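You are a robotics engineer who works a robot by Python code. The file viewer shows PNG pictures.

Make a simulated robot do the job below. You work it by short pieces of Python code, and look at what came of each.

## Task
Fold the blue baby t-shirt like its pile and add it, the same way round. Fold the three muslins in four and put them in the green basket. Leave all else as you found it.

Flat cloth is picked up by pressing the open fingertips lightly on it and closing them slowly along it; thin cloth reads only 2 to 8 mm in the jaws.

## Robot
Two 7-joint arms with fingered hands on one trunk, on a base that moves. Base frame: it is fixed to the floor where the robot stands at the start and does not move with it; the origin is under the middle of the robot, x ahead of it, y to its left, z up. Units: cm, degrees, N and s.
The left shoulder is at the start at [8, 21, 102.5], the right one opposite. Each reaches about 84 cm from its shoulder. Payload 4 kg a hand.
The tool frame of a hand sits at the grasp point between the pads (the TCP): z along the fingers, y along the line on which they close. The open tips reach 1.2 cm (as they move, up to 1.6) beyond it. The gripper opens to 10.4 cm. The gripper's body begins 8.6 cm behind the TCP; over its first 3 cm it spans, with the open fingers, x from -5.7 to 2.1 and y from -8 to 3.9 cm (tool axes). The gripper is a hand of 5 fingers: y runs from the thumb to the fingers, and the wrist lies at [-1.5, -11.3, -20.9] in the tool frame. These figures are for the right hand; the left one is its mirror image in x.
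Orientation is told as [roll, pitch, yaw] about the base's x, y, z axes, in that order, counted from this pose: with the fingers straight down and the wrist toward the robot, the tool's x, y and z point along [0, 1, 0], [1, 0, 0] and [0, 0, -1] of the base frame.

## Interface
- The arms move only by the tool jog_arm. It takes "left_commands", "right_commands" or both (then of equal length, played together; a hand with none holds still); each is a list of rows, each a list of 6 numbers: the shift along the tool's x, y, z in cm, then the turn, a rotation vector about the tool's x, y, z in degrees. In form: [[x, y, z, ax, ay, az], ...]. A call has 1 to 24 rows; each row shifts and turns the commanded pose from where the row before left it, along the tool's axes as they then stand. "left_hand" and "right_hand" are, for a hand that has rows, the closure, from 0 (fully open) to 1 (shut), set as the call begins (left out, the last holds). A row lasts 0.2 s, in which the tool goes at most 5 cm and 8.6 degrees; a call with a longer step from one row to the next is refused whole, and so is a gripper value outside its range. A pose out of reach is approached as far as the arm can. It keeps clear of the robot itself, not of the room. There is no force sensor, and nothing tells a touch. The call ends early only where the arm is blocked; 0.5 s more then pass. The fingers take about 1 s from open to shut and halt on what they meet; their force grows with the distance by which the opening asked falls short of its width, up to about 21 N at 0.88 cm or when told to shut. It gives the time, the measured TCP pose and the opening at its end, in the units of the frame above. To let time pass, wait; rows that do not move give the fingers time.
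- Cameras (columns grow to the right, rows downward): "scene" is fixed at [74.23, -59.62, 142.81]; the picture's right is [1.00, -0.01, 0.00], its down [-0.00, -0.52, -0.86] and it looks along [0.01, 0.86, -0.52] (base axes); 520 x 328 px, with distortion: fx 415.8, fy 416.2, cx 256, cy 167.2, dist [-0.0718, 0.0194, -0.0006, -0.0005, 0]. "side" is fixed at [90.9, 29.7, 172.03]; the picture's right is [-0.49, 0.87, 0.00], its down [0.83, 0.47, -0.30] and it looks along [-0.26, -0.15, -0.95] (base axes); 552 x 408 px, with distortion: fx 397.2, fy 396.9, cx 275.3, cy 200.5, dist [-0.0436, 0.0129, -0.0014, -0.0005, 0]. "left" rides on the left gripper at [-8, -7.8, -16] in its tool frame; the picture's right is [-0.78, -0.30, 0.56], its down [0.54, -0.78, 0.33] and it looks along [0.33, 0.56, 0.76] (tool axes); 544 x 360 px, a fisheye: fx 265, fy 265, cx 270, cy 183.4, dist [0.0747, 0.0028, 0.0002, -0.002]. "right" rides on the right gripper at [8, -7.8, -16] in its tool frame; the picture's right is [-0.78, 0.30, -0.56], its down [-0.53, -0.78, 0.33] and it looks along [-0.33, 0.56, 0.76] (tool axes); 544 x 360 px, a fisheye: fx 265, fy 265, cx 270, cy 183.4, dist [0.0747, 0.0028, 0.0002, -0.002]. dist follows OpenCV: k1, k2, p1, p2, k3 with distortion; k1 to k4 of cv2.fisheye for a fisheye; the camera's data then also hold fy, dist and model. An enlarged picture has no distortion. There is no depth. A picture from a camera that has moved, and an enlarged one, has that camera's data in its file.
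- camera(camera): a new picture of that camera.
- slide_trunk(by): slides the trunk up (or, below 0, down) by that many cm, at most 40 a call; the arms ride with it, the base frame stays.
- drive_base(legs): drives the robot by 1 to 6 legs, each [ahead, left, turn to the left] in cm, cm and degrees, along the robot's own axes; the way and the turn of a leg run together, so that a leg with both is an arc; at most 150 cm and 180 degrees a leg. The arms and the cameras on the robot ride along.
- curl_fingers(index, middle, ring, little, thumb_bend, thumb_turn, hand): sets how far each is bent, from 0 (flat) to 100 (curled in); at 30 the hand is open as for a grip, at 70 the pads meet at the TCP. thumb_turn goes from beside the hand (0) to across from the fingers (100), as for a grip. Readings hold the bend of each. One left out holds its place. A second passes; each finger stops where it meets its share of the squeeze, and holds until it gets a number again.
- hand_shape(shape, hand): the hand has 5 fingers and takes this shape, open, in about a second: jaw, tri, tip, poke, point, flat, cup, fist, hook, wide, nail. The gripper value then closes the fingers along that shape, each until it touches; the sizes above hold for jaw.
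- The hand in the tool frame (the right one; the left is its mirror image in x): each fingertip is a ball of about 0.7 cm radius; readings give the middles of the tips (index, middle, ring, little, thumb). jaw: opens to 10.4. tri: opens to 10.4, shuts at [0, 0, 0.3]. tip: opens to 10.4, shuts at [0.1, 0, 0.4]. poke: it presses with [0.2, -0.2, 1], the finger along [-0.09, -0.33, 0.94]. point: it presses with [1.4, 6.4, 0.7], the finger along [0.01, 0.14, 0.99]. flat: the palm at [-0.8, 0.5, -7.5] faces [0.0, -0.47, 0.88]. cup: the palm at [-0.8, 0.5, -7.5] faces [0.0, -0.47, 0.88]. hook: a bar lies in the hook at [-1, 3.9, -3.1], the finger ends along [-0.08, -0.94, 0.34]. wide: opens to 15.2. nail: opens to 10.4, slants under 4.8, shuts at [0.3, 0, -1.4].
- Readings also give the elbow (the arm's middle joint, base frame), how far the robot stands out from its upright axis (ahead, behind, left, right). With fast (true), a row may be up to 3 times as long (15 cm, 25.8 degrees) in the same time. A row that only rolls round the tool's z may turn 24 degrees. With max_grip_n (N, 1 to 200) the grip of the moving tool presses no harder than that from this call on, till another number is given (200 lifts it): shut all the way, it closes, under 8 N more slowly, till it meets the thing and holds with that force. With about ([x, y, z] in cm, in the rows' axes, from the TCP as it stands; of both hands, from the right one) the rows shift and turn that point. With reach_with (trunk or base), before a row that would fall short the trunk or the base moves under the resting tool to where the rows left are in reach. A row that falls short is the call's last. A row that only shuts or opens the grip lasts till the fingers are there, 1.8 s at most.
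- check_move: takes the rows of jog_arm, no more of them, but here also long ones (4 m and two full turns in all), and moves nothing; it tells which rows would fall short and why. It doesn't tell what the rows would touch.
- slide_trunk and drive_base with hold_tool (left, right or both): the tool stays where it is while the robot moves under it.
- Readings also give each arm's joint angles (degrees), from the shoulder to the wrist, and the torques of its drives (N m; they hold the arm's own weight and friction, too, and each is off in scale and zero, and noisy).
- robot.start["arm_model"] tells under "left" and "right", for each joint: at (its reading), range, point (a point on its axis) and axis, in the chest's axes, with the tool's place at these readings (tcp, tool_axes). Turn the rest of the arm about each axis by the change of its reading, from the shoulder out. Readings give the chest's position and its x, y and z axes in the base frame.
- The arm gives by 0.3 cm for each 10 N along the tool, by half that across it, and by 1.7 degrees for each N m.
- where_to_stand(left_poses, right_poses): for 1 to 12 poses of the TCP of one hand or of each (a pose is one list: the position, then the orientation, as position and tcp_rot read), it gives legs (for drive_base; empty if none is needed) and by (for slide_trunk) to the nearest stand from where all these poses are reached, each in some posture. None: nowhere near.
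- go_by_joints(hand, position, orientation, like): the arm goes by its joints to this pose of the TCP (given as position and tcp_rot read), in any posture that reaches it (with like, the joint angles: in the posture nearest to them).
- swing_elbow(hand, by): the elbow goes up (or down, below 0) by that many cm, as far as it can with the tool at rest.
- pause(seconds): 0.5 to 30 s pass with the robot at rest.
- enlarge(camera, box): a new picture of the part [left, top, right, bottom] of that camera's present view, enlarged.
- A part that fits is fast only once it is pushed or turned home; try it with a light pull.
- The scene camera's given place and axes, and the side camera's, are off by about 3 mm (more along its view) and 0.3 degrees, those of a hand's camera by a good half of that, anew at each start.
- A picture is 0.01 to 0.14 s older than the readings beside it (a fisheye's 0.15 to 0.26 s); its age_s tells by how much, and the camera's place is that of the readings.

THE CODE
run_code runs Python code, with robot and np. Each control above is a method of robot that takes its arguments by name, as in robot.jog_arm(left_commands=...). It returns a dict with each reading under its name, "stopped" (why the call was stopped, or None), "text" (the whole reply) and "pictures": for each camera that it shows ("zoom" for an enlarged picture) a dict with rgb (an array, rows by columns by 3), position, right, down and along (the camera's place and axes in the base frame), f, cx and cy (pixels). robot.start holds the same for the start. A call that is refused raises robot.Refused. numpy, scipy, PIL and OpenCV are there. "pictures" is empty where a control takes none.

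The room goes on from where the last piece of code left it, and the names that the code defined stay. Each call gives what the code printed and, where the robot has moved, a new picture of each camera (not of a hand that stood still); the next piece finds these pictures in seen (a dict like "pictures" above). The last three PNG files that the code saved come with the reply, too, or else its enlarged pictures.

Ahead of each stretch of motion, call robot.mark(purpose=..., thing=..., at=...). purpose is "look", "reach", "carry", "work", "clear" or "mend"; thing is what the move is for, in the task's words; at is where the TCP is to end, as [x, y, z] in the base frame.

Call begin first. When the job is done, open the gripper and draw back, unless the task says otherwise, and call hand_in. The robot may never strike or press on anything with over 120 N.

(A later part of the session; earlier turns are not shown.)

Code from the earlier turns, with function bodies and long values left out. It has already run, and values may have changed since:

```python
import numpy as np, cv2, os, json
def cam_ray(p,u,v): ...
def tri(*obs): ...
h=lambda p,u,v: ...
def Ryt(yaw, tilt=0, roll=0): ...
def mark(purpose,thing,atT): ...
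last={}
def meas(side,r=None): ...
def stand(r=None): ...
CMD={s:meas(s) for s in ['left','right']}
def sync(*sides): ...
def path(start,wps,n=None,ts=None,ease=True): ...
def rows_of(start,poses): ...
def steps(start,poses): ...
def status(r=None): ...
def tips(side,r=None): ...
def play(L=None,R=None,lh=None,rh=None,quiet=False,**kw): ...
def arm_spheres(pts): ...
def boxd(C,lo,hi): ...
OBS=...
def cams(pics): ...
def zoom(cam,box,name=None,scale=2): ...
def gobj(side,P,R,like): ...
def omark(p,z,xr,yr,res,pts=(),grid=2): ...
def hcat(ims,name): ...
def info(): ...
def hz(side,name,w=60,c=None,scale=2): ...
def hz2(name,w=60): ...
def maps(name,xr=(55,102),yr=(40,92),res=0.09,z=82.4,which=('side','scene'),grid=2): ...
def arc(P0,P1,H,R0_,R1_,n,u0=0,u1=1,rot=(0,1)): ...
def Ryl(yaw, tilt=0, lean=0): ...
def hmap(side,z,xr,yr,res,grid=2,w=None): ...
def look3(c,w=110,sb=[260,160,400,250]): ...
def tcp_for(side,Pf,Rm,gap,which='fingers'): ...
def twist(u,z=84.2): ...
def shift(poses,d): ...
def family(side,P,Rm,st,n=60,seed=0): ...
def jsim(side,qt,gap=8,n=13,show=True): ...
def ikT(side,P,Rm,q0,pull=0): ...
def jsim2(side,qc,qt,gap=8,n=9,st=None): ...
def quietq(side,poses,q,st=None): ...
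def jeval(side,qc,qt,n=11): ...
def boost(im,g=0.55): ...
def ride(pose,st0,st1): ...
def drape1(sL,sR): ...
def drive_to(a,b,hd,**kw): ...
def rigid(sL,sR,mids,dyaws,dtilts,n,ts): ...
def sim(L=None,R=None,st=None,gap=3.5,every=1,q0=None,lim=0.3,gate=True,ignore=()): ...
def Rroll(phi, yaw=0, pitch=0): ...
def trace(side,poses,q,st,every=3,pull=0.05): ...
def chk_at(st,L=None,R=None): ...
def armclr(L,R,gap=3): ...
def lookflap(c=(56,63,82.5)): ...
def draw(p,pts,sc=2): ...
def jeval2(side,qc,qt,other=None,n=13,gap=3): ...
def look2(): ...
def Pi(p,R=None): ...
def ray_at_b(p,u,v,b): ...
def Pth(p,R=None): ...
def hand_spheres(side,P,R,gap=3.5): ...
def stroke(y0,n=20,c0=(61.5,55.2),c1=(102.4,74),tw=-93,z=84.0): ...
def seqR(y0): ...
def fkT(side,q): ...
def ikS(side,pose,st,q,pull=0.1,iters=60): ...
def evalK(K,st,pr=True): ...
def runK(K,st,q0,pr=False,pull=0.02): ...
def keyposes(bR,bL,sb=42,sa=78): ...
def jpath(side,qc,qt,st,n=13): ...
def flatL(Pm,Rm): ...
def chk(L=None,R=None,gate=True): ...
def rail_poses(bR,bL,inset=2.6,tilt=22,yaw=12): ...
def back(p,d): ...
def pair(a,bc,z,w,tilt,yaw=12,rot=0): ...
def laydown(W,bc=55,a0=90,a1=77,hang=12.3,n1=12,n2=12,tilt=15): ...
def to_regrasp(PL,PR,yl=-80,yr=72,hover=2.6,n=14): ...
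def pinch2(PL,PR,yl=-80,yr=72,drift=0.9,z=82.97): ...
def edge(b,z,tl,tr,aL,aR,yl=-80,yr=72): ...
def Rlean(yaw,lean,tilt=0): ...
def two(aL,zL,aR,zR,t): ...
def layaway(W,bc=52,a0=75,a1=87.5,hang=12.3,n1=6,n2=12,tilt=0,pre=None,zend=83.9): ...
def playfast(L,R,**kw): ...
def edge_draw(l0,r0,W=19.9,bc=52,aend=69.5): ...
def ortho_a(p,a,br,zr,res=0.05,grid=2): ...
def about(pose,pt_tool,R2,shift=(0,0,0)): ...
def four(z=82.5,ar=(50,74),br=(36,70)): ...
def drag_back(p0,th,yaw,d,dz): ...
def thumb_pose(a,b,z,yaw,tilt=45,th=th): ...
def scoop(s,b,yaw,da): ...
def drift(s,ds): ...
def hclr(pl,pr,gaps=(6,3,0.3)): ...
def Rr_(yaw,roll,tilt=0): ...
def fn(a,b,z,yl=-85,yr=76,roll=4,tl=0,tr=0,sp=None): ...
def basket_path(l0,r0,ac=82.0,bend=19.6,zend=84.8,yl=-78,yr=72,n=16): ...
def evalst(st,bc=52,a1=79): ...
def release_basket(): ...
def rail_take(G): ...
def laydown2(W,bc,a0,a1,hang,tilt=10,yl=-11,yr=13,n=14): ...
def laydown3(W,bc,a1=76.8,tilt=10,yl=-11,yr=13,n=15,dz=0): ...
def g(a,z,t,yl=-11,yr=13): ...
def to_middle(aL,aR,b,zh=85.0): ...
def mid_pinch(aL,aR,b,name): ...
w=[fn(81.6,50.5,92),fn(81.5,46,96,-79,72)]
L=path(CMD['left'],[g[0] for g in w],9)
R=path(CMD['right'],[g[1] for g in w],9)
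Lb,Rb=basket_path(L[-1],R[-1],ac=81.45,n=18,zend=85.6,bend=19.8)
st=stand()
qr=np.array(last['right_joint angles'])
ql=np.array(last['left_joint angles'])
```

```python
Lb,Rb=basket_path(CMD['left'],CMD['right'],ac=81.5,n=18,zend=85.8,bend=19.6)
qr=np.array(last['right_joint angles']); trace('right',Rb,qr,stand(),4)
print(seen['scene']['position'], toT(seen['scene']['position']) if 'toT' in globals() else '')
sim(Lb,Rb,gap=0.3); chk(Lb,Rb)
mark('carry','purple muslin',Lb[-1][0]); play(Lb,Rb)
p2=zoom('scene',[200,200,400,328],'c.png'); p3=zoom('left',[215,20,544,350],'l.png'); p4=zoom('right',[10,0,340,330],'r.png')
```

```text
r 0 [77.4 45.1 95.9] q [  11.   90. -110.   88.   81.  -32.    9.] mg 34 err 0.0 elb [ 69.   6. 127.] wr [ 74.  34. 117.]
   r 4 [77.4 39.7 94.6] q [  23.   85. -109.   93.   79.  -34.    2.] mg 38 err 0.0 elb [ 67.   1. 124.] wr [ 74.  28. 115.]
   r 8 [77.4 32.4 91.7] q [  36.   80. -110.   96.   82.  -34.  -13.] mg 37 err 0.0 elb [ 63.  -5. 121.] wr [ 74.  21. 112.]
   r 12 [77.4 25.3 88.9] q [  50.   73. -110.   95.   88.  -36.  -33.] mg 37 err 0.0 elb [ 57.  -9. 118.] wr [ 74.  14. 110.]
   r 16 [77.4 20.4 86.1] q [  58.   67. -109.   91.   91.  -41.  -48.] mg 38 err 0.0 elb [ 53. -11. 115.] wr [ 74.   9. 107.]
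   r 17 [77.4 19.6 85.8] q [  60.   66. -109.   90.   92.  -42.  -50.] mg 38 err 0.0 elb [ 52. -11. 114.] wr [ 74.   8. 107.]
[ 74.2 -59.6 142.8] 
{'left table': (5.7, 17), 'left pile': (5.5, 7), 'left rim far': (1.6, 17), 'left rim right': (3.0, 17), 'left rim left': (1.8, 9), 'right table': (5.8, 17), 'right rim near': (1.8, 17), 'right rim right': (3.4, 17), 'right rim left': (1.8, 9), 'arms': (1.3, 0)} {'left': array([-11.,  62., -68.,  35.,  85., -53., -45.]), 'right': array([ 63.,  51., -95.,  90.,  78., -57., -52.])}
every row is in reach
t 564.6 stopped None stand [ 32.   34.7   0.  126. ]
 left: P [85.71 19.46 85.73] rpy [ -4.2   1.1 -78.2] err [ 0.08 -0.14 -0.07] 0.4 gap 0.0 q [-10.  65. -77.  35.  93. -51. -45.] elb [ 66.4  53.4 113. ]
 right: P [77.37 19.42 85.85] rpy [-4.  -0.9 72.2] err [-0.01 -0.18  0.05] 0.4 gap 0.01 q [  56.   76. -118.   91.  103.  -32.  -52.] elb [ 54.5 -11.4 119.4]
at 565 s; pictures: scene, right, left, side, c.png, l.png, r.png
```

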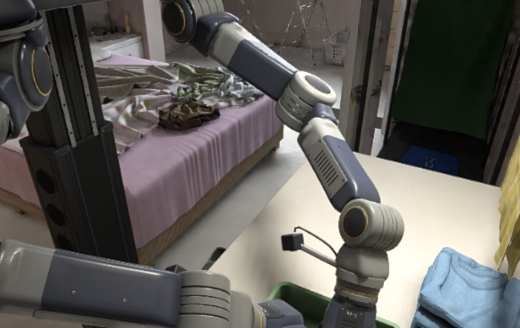

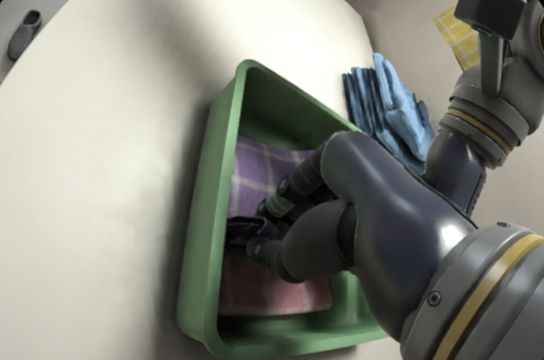

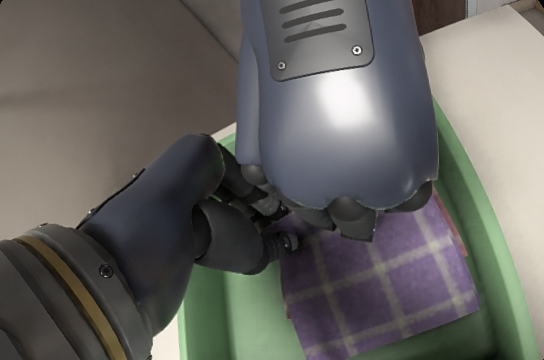

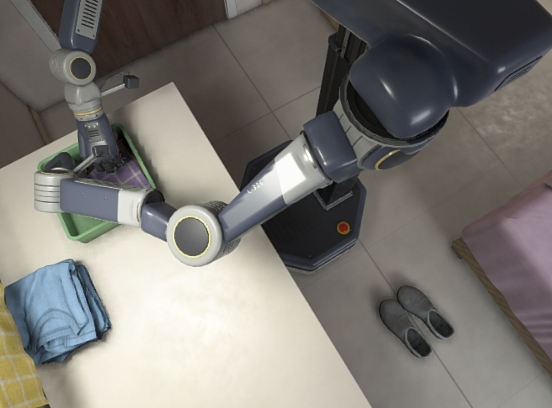

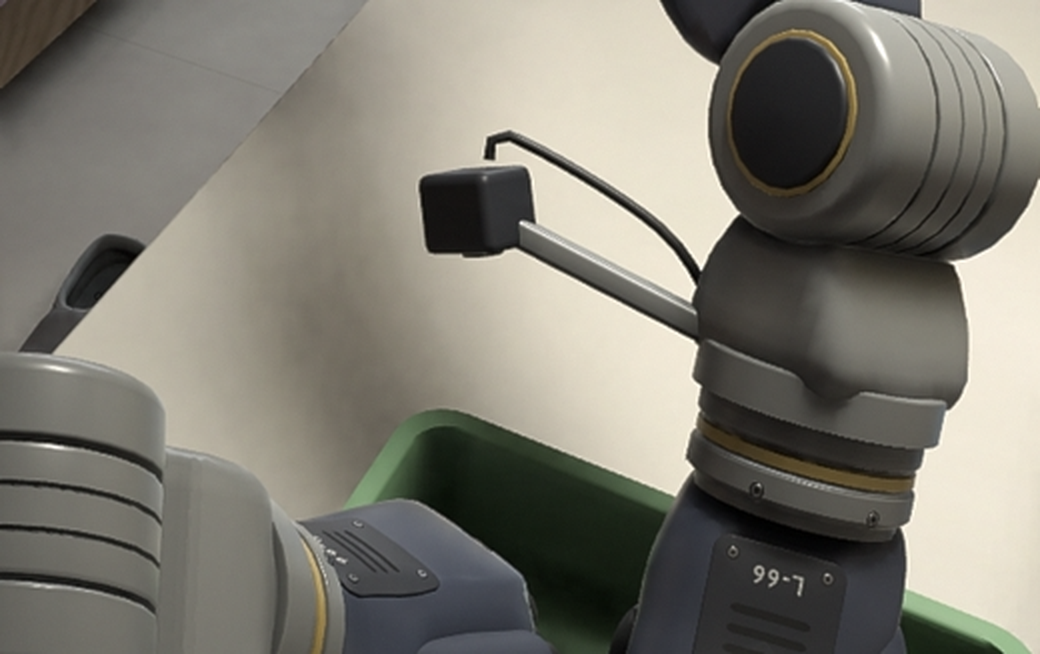

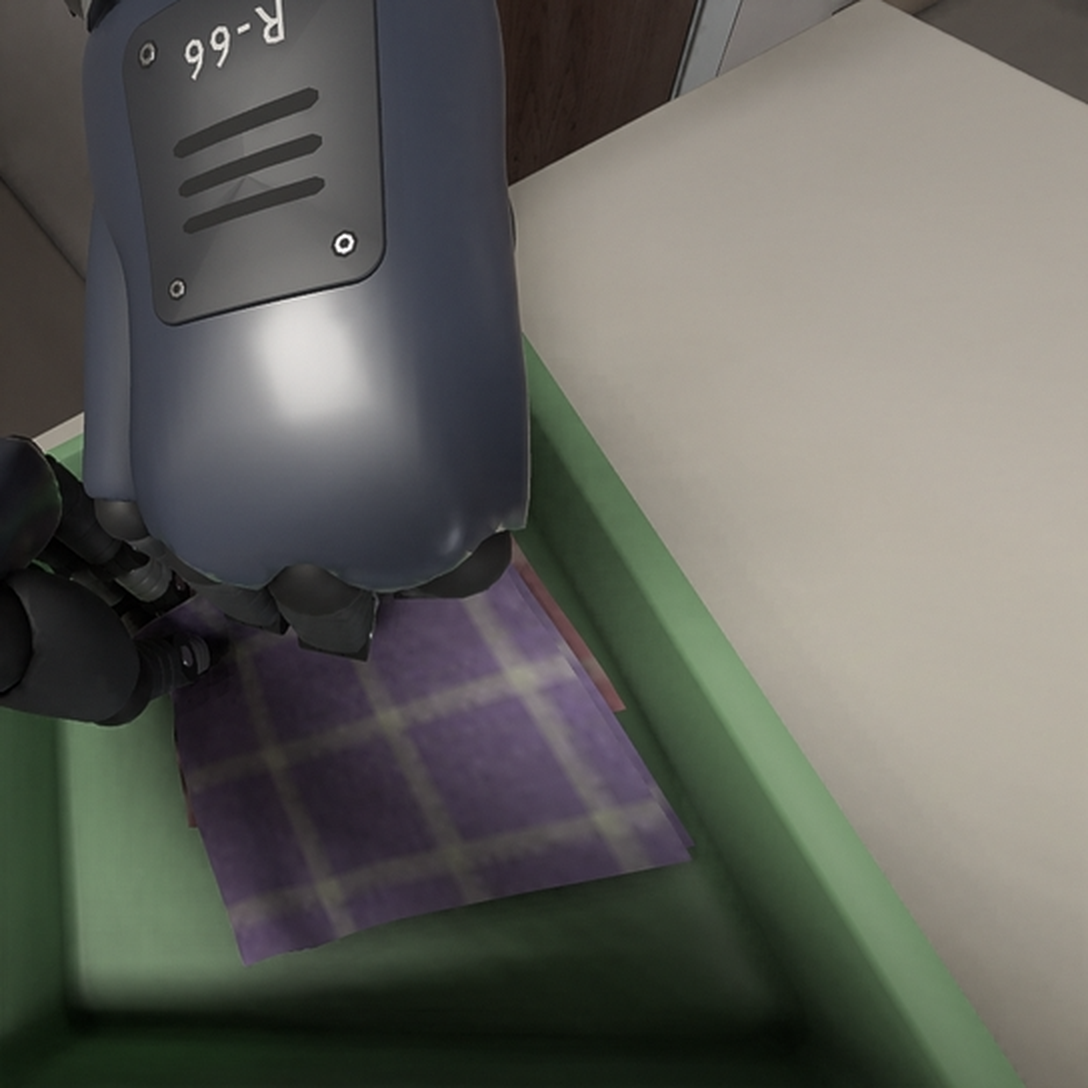

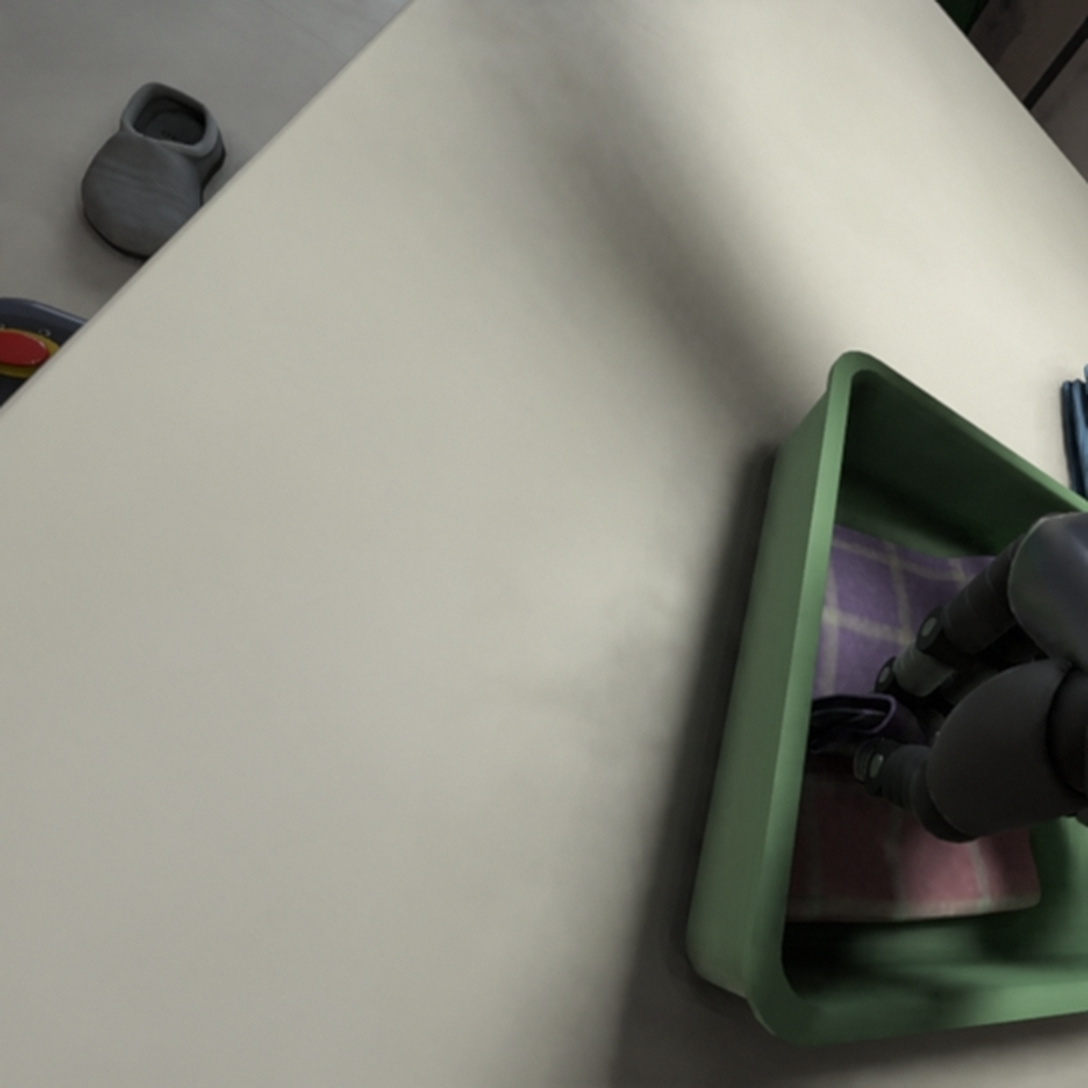

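```python
Lr,Rr1=release_basket()
RAIL=np.array([104.55,0,112.25]); print(RAIL)
G=rail_poses(36.2,61.3)
H={s:back(G[s],5) for s in G}
print(H['left'][0],H['right'][0])
L2=path(Lr[-1],[((86,25,97.5),Ryt(-62,5)),((87,38,104.5),Ryt(-38,12))],10)
R2=path(Rr1[-1],[((77.5,16.5,97.5),Ryt(58,5)),((81,19,103),Ryt(36,12))],10)
L3=path(L2[-1],[(H['left'][0]+[-7,-2,-1.5],Ryt(-18,20)),H['left']],12)
R3=path(R2[-1],[(H['right'][0]+[-7,-2,-1.5],Ryt(18,20)),H['right']],12)
sim(Lr+L2+L3,Rr1+R2+R3,gap=3.0,gate=False); chk(Lr+L2+L3,Rr1+R2+R3,gate=False)
qr=np.array(last['right_joint angles']); trace('right',Rr1+R2+R3,qr,stand(),3)
ql=np.array(last['left_joint angles']); trace('left',Lr+L2+L3,ql,stand(),3)
print(OBS)
```

```text
[104.5   0.  112.2]
[102.6  59.1 117.3] [102.6  38.4 117.3]
{'left table': (5.8, 0), 'left rail': (3.2, 27), 'left muslins': (2.2, 28), 'left rim far': (1.5, 0), 'left rim right': (2.0, 2), 'left rim left': (7.3, 0), 'right table': (5.9, 0), 'right rail': (3.2, 27), 'right muslins': (2.2, 28), 'right rim near': (1.6, 0), 'right rim right': (2.2, 2), 'right rim left': (7.4, 0), 'arms': (1.1, 6)} {'left': array([ 41.,  79., -59.,  71.,  58., -56.,  11.]), 'right': array([  5.,  85., -67.,  61.,  35., -63.,  45.])}
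every row is in reach
   r 0 [77.4 19.5 85.8] q [  56.   74. -116.   90.  102.  -33.  -52.] mg 31 err 0.0 elb [ 55. -11. 119.] wr [ 74.   8. 107.]
   r 3 [77.4 18.1 87.8] q [  59.   74. -112.   92.  101.  -38.  -52.] mg 35 err 0.0 elb [ 53. -12. 118.] wr [ 74.   7. 109.]
   r 6 [77.4 18.4 92.6] q [  61.   77. -106.   96.  100.  -44.  -47.] mg 41 err 0.0 elb [ 53. -13. 120.] wr [ 74.   7. 113.]
   r 9 [77.4 16.8 95.9] q [  66.   79. -102.  100.   99.  -45.  -38.] mg 41 err 0.0 elb [ 50. -14. 121.] wr [ 73.   5. 116.]
   r 12 [78.2 16.8 99.9] q [  70.   82. -100.  107.   91.  -40.  -17.] mg 37 err 0.0 elb [ 48. -15. 122.] wr [ 70.   5. 119.]
   r 15 [ 80.4  18.4 102.6] q [ 67.  84. -98. 111.  73. -38.  11.] mg 36 err 0.0 elb [ 50. -15. 123.] wr [ 69.   8. 121.]
   r 18 [ 82.3  22.6 105.7] q [ 58.  83. -91. 112.  61. -45.  30.] mg 35 err 0.0 elb [ 54. -13. 123.] wr [ 70.  13. 123.]
   r 21 [ 86.8  29.8 110.9] q [ 39.  87. -83. 104.  52. -57.  47.] mg 37 err 0.0 elb [ 62.  -7. 124.] wr [ 73.  21. 128.]
   r 24 [ 93.9  35.5 115.1] q [ 22.  90. -80.  86.  48. -61.  52.] mg 34 err 0.0 elb [ 67.   1. 126.] wr [ 78.  28. 131.]
   r 27 [100.8  38.  117. ] q [ 10.  92. -79.  66.  44. -59.  52.] mg 32 err 0.0 elb [ 69.   7. 127.] wr [ 83.  32. 132.]
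   r 28 [102.6  38.4 117.3] q [  7.  92. -79.  61.  44. -58.  51.] mg 32 err 0.0 elb [ 69.   8. 127.] wr [ 85.  33. 132.]
   l 0 [85.6 19.5 85.8] q [-10.  65. -76.  35.  93. -51. -45.] mg 33 err 0.0 elb [ 67.  53. 113.] wr [ 86.  31. 107.]
   l 3 [85.6 18.1 87.8] q [-12.  67. -75.  35.  92. -52. -43.] mg 33 err 0.0 elb [ 67.  52. 114.] wr [ 86.  30. 109.]
   l 6 [85.6 18.4 92.6] q [ -8.  70. -75.  42.  90. -56. -37.] mg 40 err 0.0 elb [ 68.  53. 116.] wr [ 86.  30. 114.]
   l 9 [85.8 22.3 95.6] q [  5.  70. -80.  62.  80. -51. -17.] mg 54 err 0.0 elb [ 68.  60. 116.] wr [ 83.  34. 116.]
   l 12 [ 86.3  29.3 100.1] q [ 22.  71. -82.  83.  65. -51.   8.] mg 53 err 0.0 elb [ 65.  68. 116.] wr [ 79.  41. 119.]
   l 15 [ 86.9  36.4 103.8] q [ 34.  71. -81.  95.  56. -54.  20.] mg 52 err 0.0 elb [ 62.  73. 116.] wr [ 76.  47. 122.]
   l 18 [ 87.3  42.2 106.9] q [ 43.  72. -78. 100.  58. -57.  21.] mg 47 err 0.0 elb [ 59.  77. 117.] wr [ 75.  52. 125.]
   l 21 [ 89.8  50.4 111.6] q [ 52.  76. -72.  98.  64. -58.  16.] mg 48 err 0.0 elb [ 56.  80. 118.] wr [ 76.  59. 129.]
   l 24 [ 94.6  56.4 115.3] q [ 53.  79. -67.  89.  65. -57.  14.] mg 45 err 0.0 elb [ 56.  80. 120.] wr [ 78.  64. 131.]
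   l 27 [100.8  58.9 117.1] q [ 46.  82. -66.  75.  63. -54.  14.] mg 42 err 0.0 elb [ 59.  78. 121.] wr [ 83.  64. 132.]
   l 28 [102.6  59.1 117.3] q [ 43.  83. -66.  71.  62. -52.  14.] mg 41 err 0.0 elb [ 60.  77. 122.] wr [ 85.  64. 132.]
{'table': ((56, 3.5, 78), (113.5, 94.6, 82)), 'wall': ((114.3, -50, 0), (130, 150, 250)), 'rail': ((104.1, 5, 111.8), (105.6, 94, 113.4)), 'pile': ((94.8, 35, 82), (112, 54.5, 91.5)), 'muslins': ((102.5, 36, 100.3), (106.2, 62, 113.5)), 'rim near': ((72, 11.3, 82), (73.3, 33.3, 88.1)), 'rim far': ((92.9, 11.3, 82), (94, 33.3, 88.1)), 'rim right': ((72, 11.2, 82), (94, 12.3, 88.1)), 'rim left': ((72, 31.9, 82), (94, 33.3, 88.1))}
at 565 s; pictures: scene, side
```

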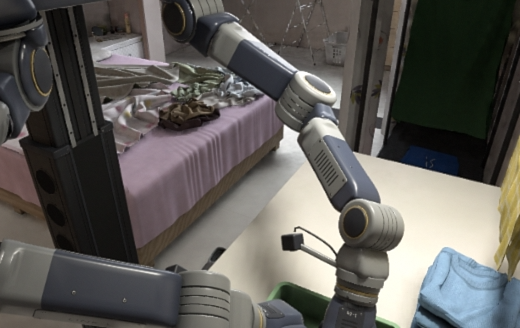

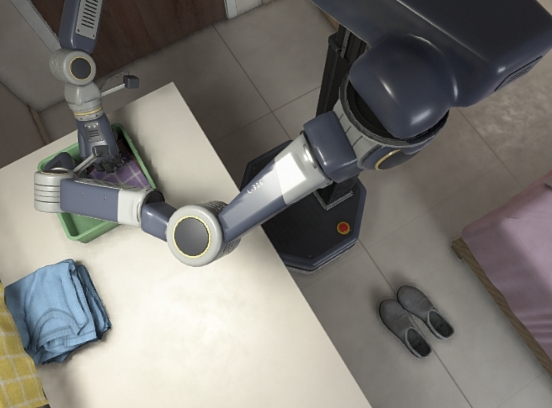

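```python
mark('clear','purple muslin',L2[-1][0]); play(Lr+L2,Rr1+R2,lh=0.83,rh=0.83)
p1=zoom('side',[30,115,170,250],'s.png'); p3=zoom('left',[215,20,544,350],'l.png'); p4=zoom('right',[10,0,340,330],'r.png')
```

```text
t 570.0 stopped None stand [ 31.9  34.9   0.  126.2]
 left: P [ 87.13  37.94 104.51] rpy [  0.1 -12.  -38.2] err [ 0.13 -0.06  0.01] 0.2 gap 2.57 q [ 37.  75. -84.  97.  56. -52.  25.] elb [ 61.4  75.  118.1]
 right: P [ 81.07  18.97 102.9 ] rpy [ -0.2 -11.9  36.1] err [ 0.07 -0.03 -0.1 ] 0.2 gap 2.67 q [ 66.  64. -84. 112.  63. -56.   6.] elb [ 49.  -11.7 112.9]
at 570 s; pictures: scene, right, left, side, s.png, l.png, r.png
```

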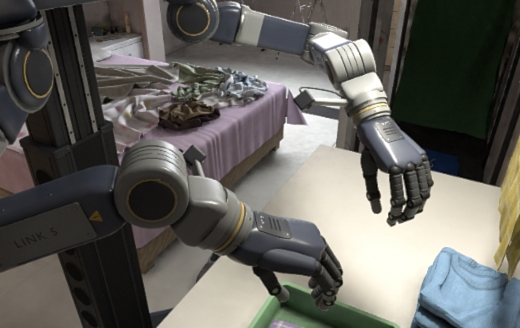

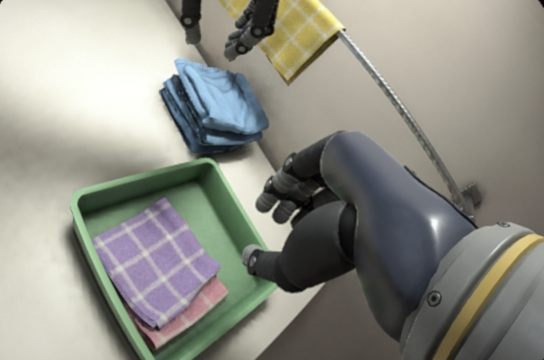

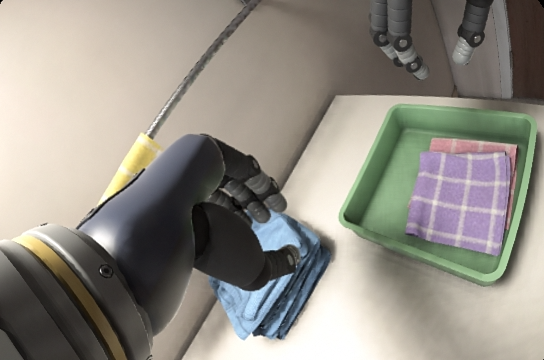

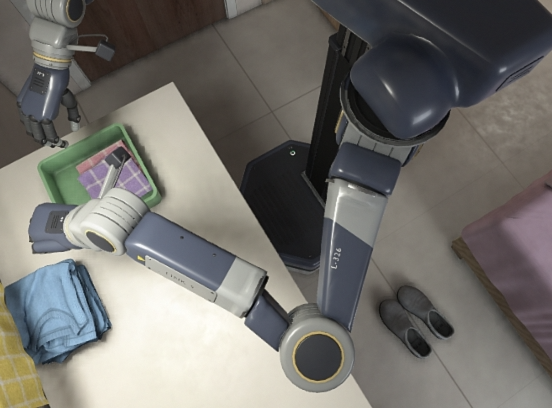

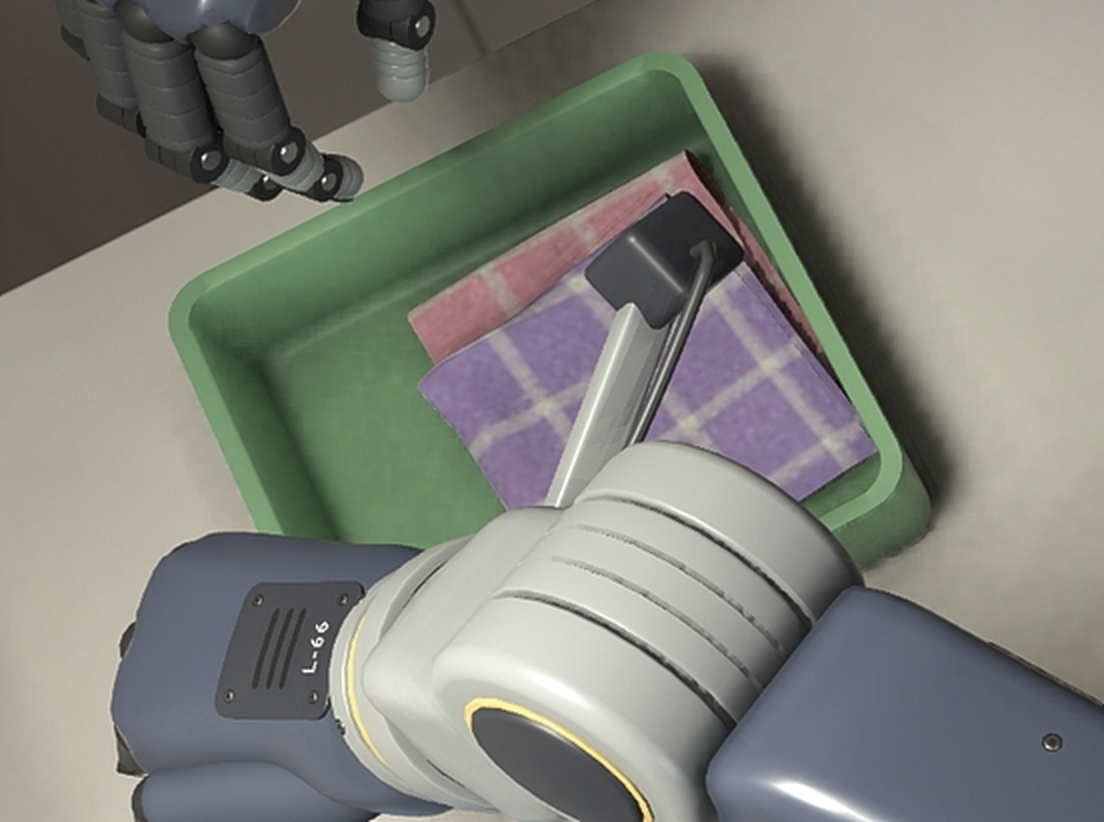

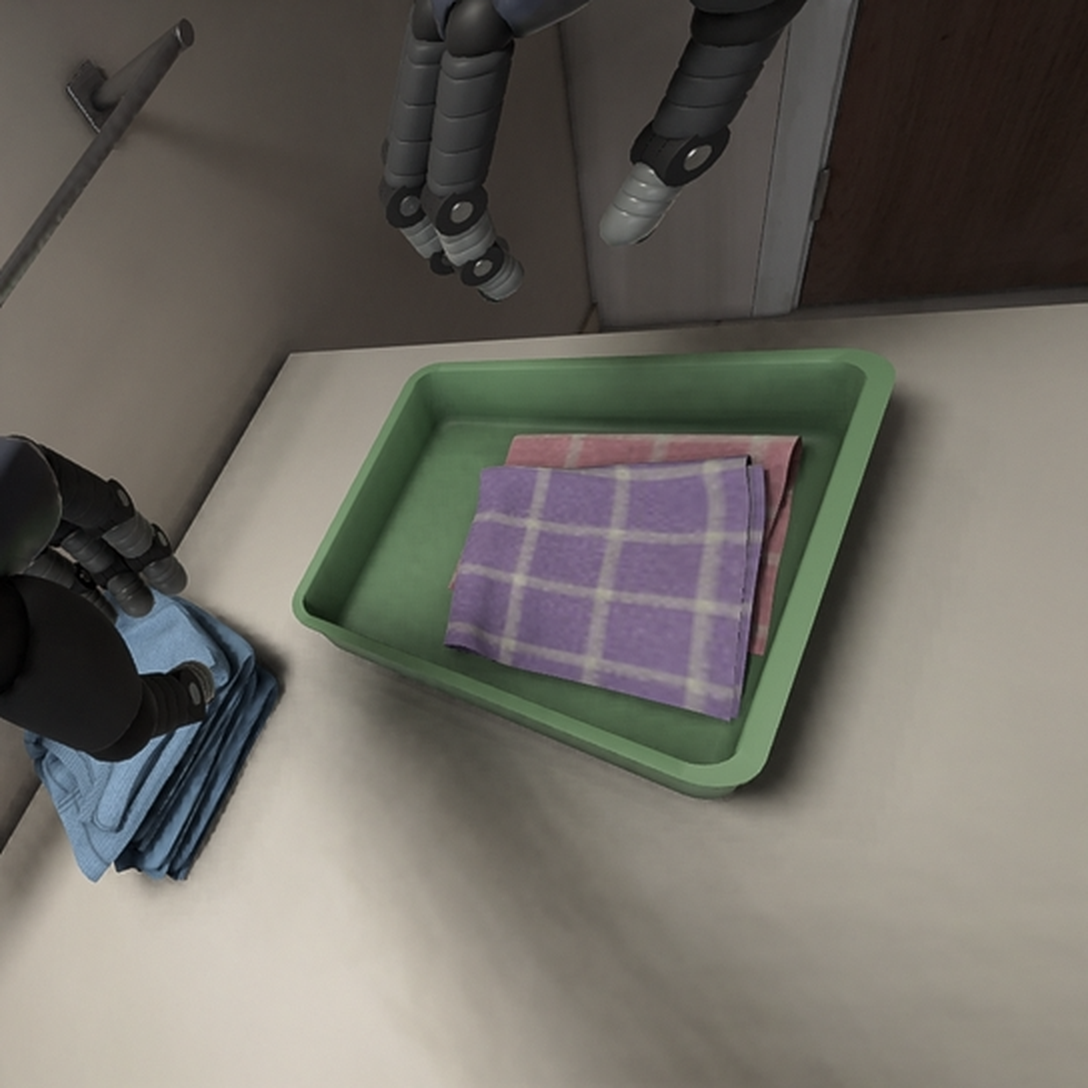

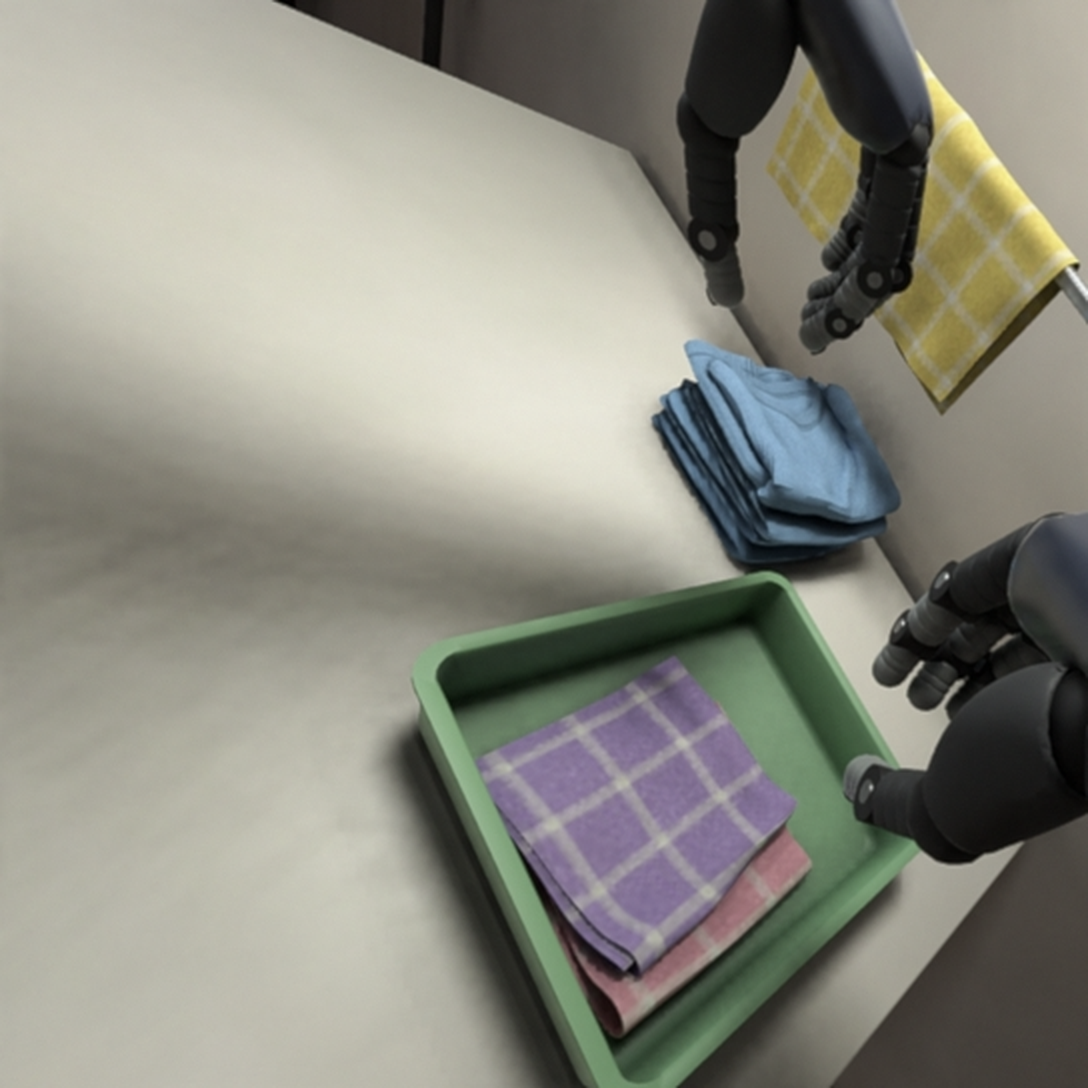

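```python
L3=path(CMD['left'],[(H['left'][0]+[-7,-2,-1.5],Ryt(-18,20)),H['left']],12)
R3=path(CMD['right'],[(H['right'][0]+[-7,-2,-1.5],Ryt(18,20)),H['right']],12)
sim(L3,R3,gap=3.9); chk(L3,R3)
mark('reach','yellow muslin',G['left'][0]); play(L3,R3,lh=0.735,rh=0.735)
p2=zoom('scene',[400,90,520,290],'c.png'); p3=zoom('left',[215,20,544,350],'l.png'); p4=zoom('right',[10,0,340,330],'r.png')
```

```text
{'left wall': (7.8, 11), 'left rail': (3.3, 10), 'left muslins': (2.3, 11), 'right wall': (7.8, 11), 'right rail': (3.3, 10), 'right muslins': (2.3, 11), 'arms': (4.8, 11)} {'left': array([ 43.,  82., -65.,  71.,  61., -53.,  14.]), 'right': array([  5.,  85., -67.,  61.,  35., -62.,  45.])}
every row is in reach
t 573.6 stopped None stand [ 32.3  35.    0.  126.1]
 left: P [102.67  58.95 117.28] rpy [  0.  -22.2 -12.2] err [ 0.12 -0.18 -0.02] 0.3 gap 3.98 q [ 45.  86. -71.  72.  65. -50.  17.] elb [ 59.5  78.4 123.1]
 right: P [102.63  38.39 117.34] rpy [ -0.3 -22.1  12. ] err [0.08 0.01 0.04] 0.3 gap 4.06 q [  6.  86. -69.  63.  36. -62.  46.] elb [ 69.1   9.  123.8]
at 574 s; pictures: scene, right, left, side, c.png, l.png, r.png
```

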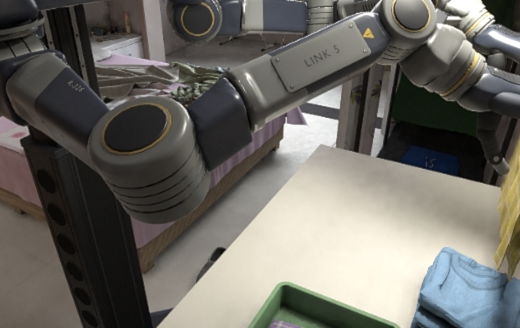

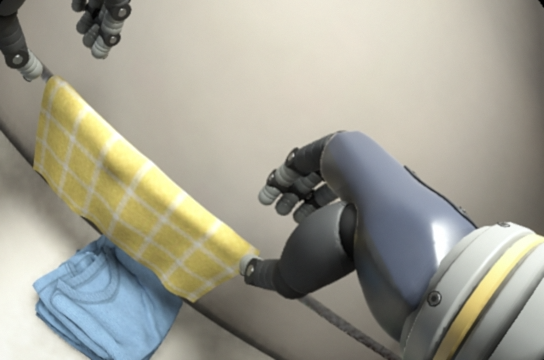

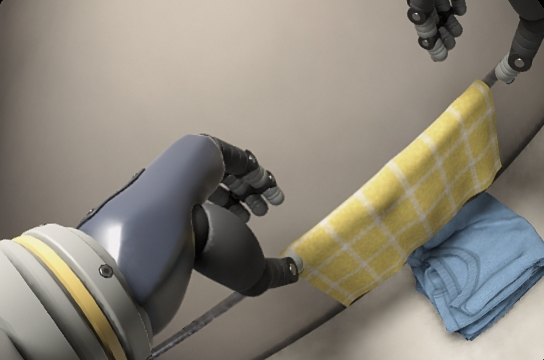

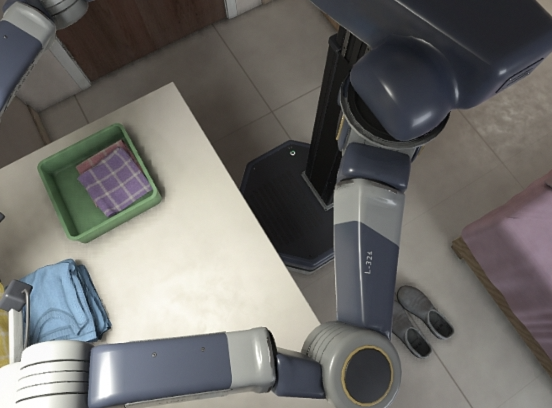

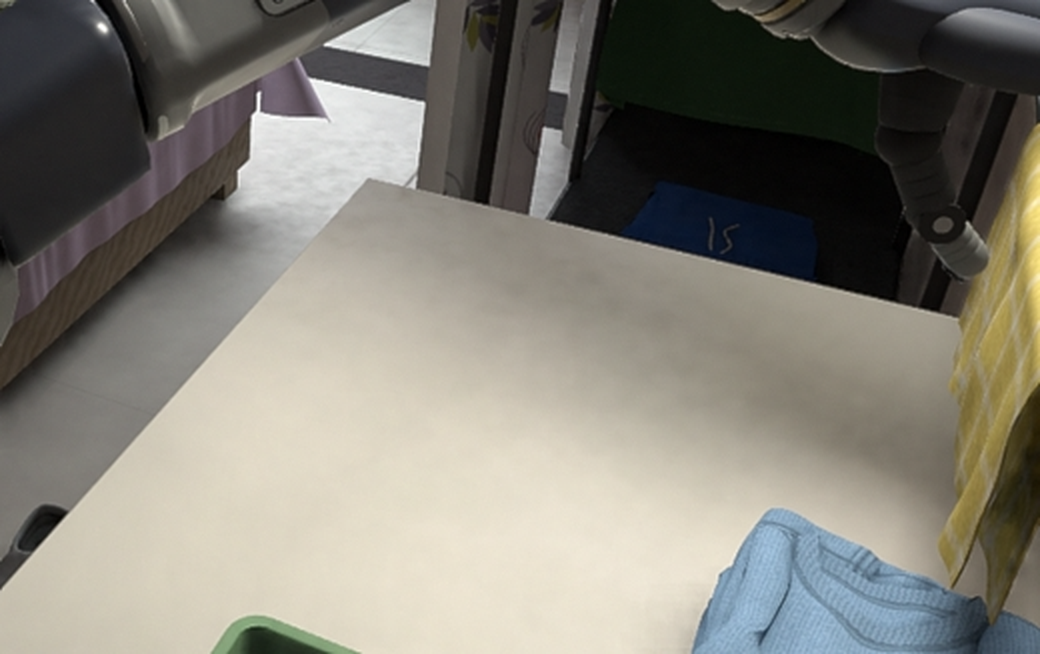

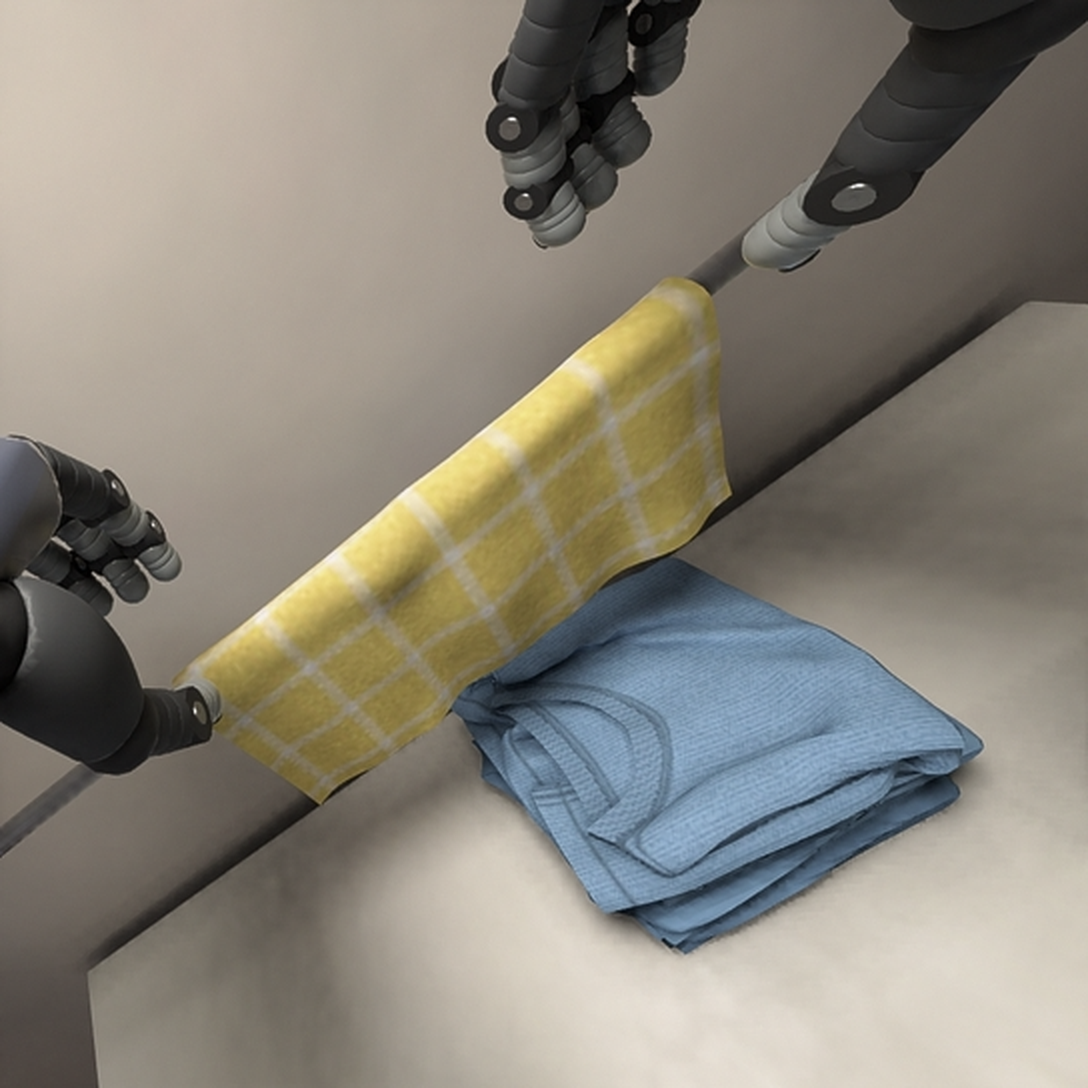

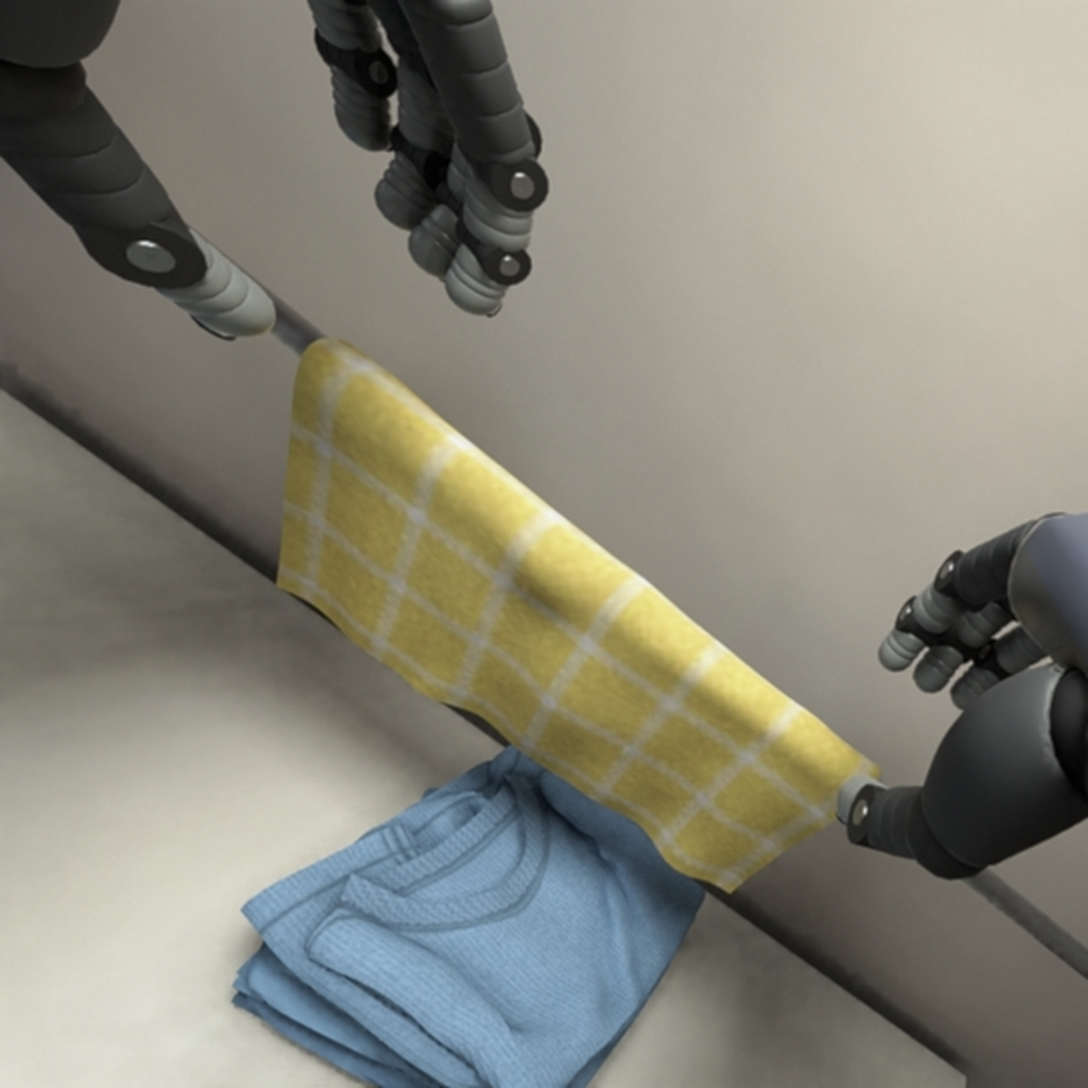

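```python
top=[((265,622),(452,440)),((337,560),(545,520)),((410,495),(632,585)),((493,435),(712,655)),((575,362),(790,712))]
row=[((313,668),(416,514)),((377,617),(507,577)),((452,558),(587,645)),((530,490),(672,702)),((610,422),(748,757))]
for l,r in top+row: print(tri(h(p3,*l),h(p4,*r)))
print('hem L',tri(h(p3,320,805),h(p4,277,585)))
print('hem R',tri(h(p3,731,496),h(p4,732,893)), tri(h(p3,731,496),h(p4,732,893),h(p2,953,588)))
print('top R',tri(h(p3,690,280),h(p4,880,772)))
print('top L',tri(h(p3,176,675),h(p4,322,340)))
print('back hem R',ray_at_b(*h(p2,993,620),36.3), ray_at_b(*h(p2,953,588),36.3))
# rail line from planes
def plane(p,a,b):
    o,r1=cam_ray(*h(p,*a)); _,r2=cam_ray(*h(p,*b)); n=np.cross(r1,r2); return o,n/np.linalg.norm(n)
for b in (38,59):
    for p,pts in ((p3,((715,272),(45,812))),(p4,((295,330),(1030,925)))):
        o,n=plane(p,*pts); 
        a=o[0]-(n[1]*(b-o[1])+n[2]*(112.25-o[2]))/n[0]; print(b,round(a,2))
```

```text
(array([103.8,  56.2, 113.8]), [0.01, 0.01])
(array([104. ,  52.5, 113.5]), [0.13, 0.13])
(array([104.2,  48.8, 113.6]), [0.16, 0.16])
(array([104.5,  44.9, 113. ]), [0.15, 0.15])
(array([104.7,  41.1, 113.1]), [0.17, 0.17])
(array([103. ,  56.1, 110.7]), [0.06, 0.06])
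(array([103.6,  52.7, 110.2]), [0.01, 0.01])
(array([103.6,  48.9, 110.1]), [0.1, 0.1])
(array([103.8,  44.9, 110.3]), [0.1, 0.1])
(array([103.9,  41.1, 110.3]), [0.13, 0.13])
hem L (array([103.2,  61. , 101.4]), [0.14, 0.14])
hem R (array([104.3,  36.4, 100.7]), [0.12, 0.12]) (array([104. ,  36.6, 101.1]), [0.18, 0.1, 0.09])
top R (array([104.8,  36.4, 113.1]), [0.17, 0.17])
top L (array([103.1,  60.1, 114.8]), [0.32, 0.32])
back hem R [105.7  36.3 100.3] [103.9  36.3 101.3]
38 104.91
38 104.47
59 104.68
59 104.68
at 574 s; pictures: none, as the robot has not moved
```

```python
RAIL=np.array([104.6,0,112.25])
G=rail_poses(36.25,61.2); print(G['left'][0],G['right'][0])
mark('reach','yellow muslin',G['left'][0])
rail_take(G)
p2=zoom('scene',[400,90,520,290],'c.png'); p3=zoom('left',[215,20,544,350],'l.png'); p4=zoom('right',[10,0,340,330],'r.png')
```

```text
[104.4  58.6 112.7] [104.4  38.8 112.7]
every row is in reach
gaps 0.02 0.29 [[105.7  57.6 112.7]
 [105.9  59.5 112.6]
 [103.4  58.8 111.9]] [[105.6  39.6 113. ]
 [105.6  37.8 112.8]
 [103.2  38.5 112. ]]
t 579.2 stopped None stand [ 32.1  35.    0.  126.1]
 left: P [103.98  58.48 116.54] rpy [ -0.  -22.1 -12.3] err [ 0.15 -0.15 -0.13] 0.3 gap 0.02 q [ 42.  86. -70.  69.  64. -49.  16.] elb [ 60.5  77.5 122.8]
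 right: P [103.88  38.8  116.67] rpy [ -0.3 -22.1  12.1] err [ 0.05 -0.01  0.  ] 0.3 gap 0.0 q [  4.  86. -69.  59.  36. -60.  45.] elb [ 69.5   9.9 123.2]
at 580 s; pictures: scene, right, left, side, c.png, l.png, r.png
```

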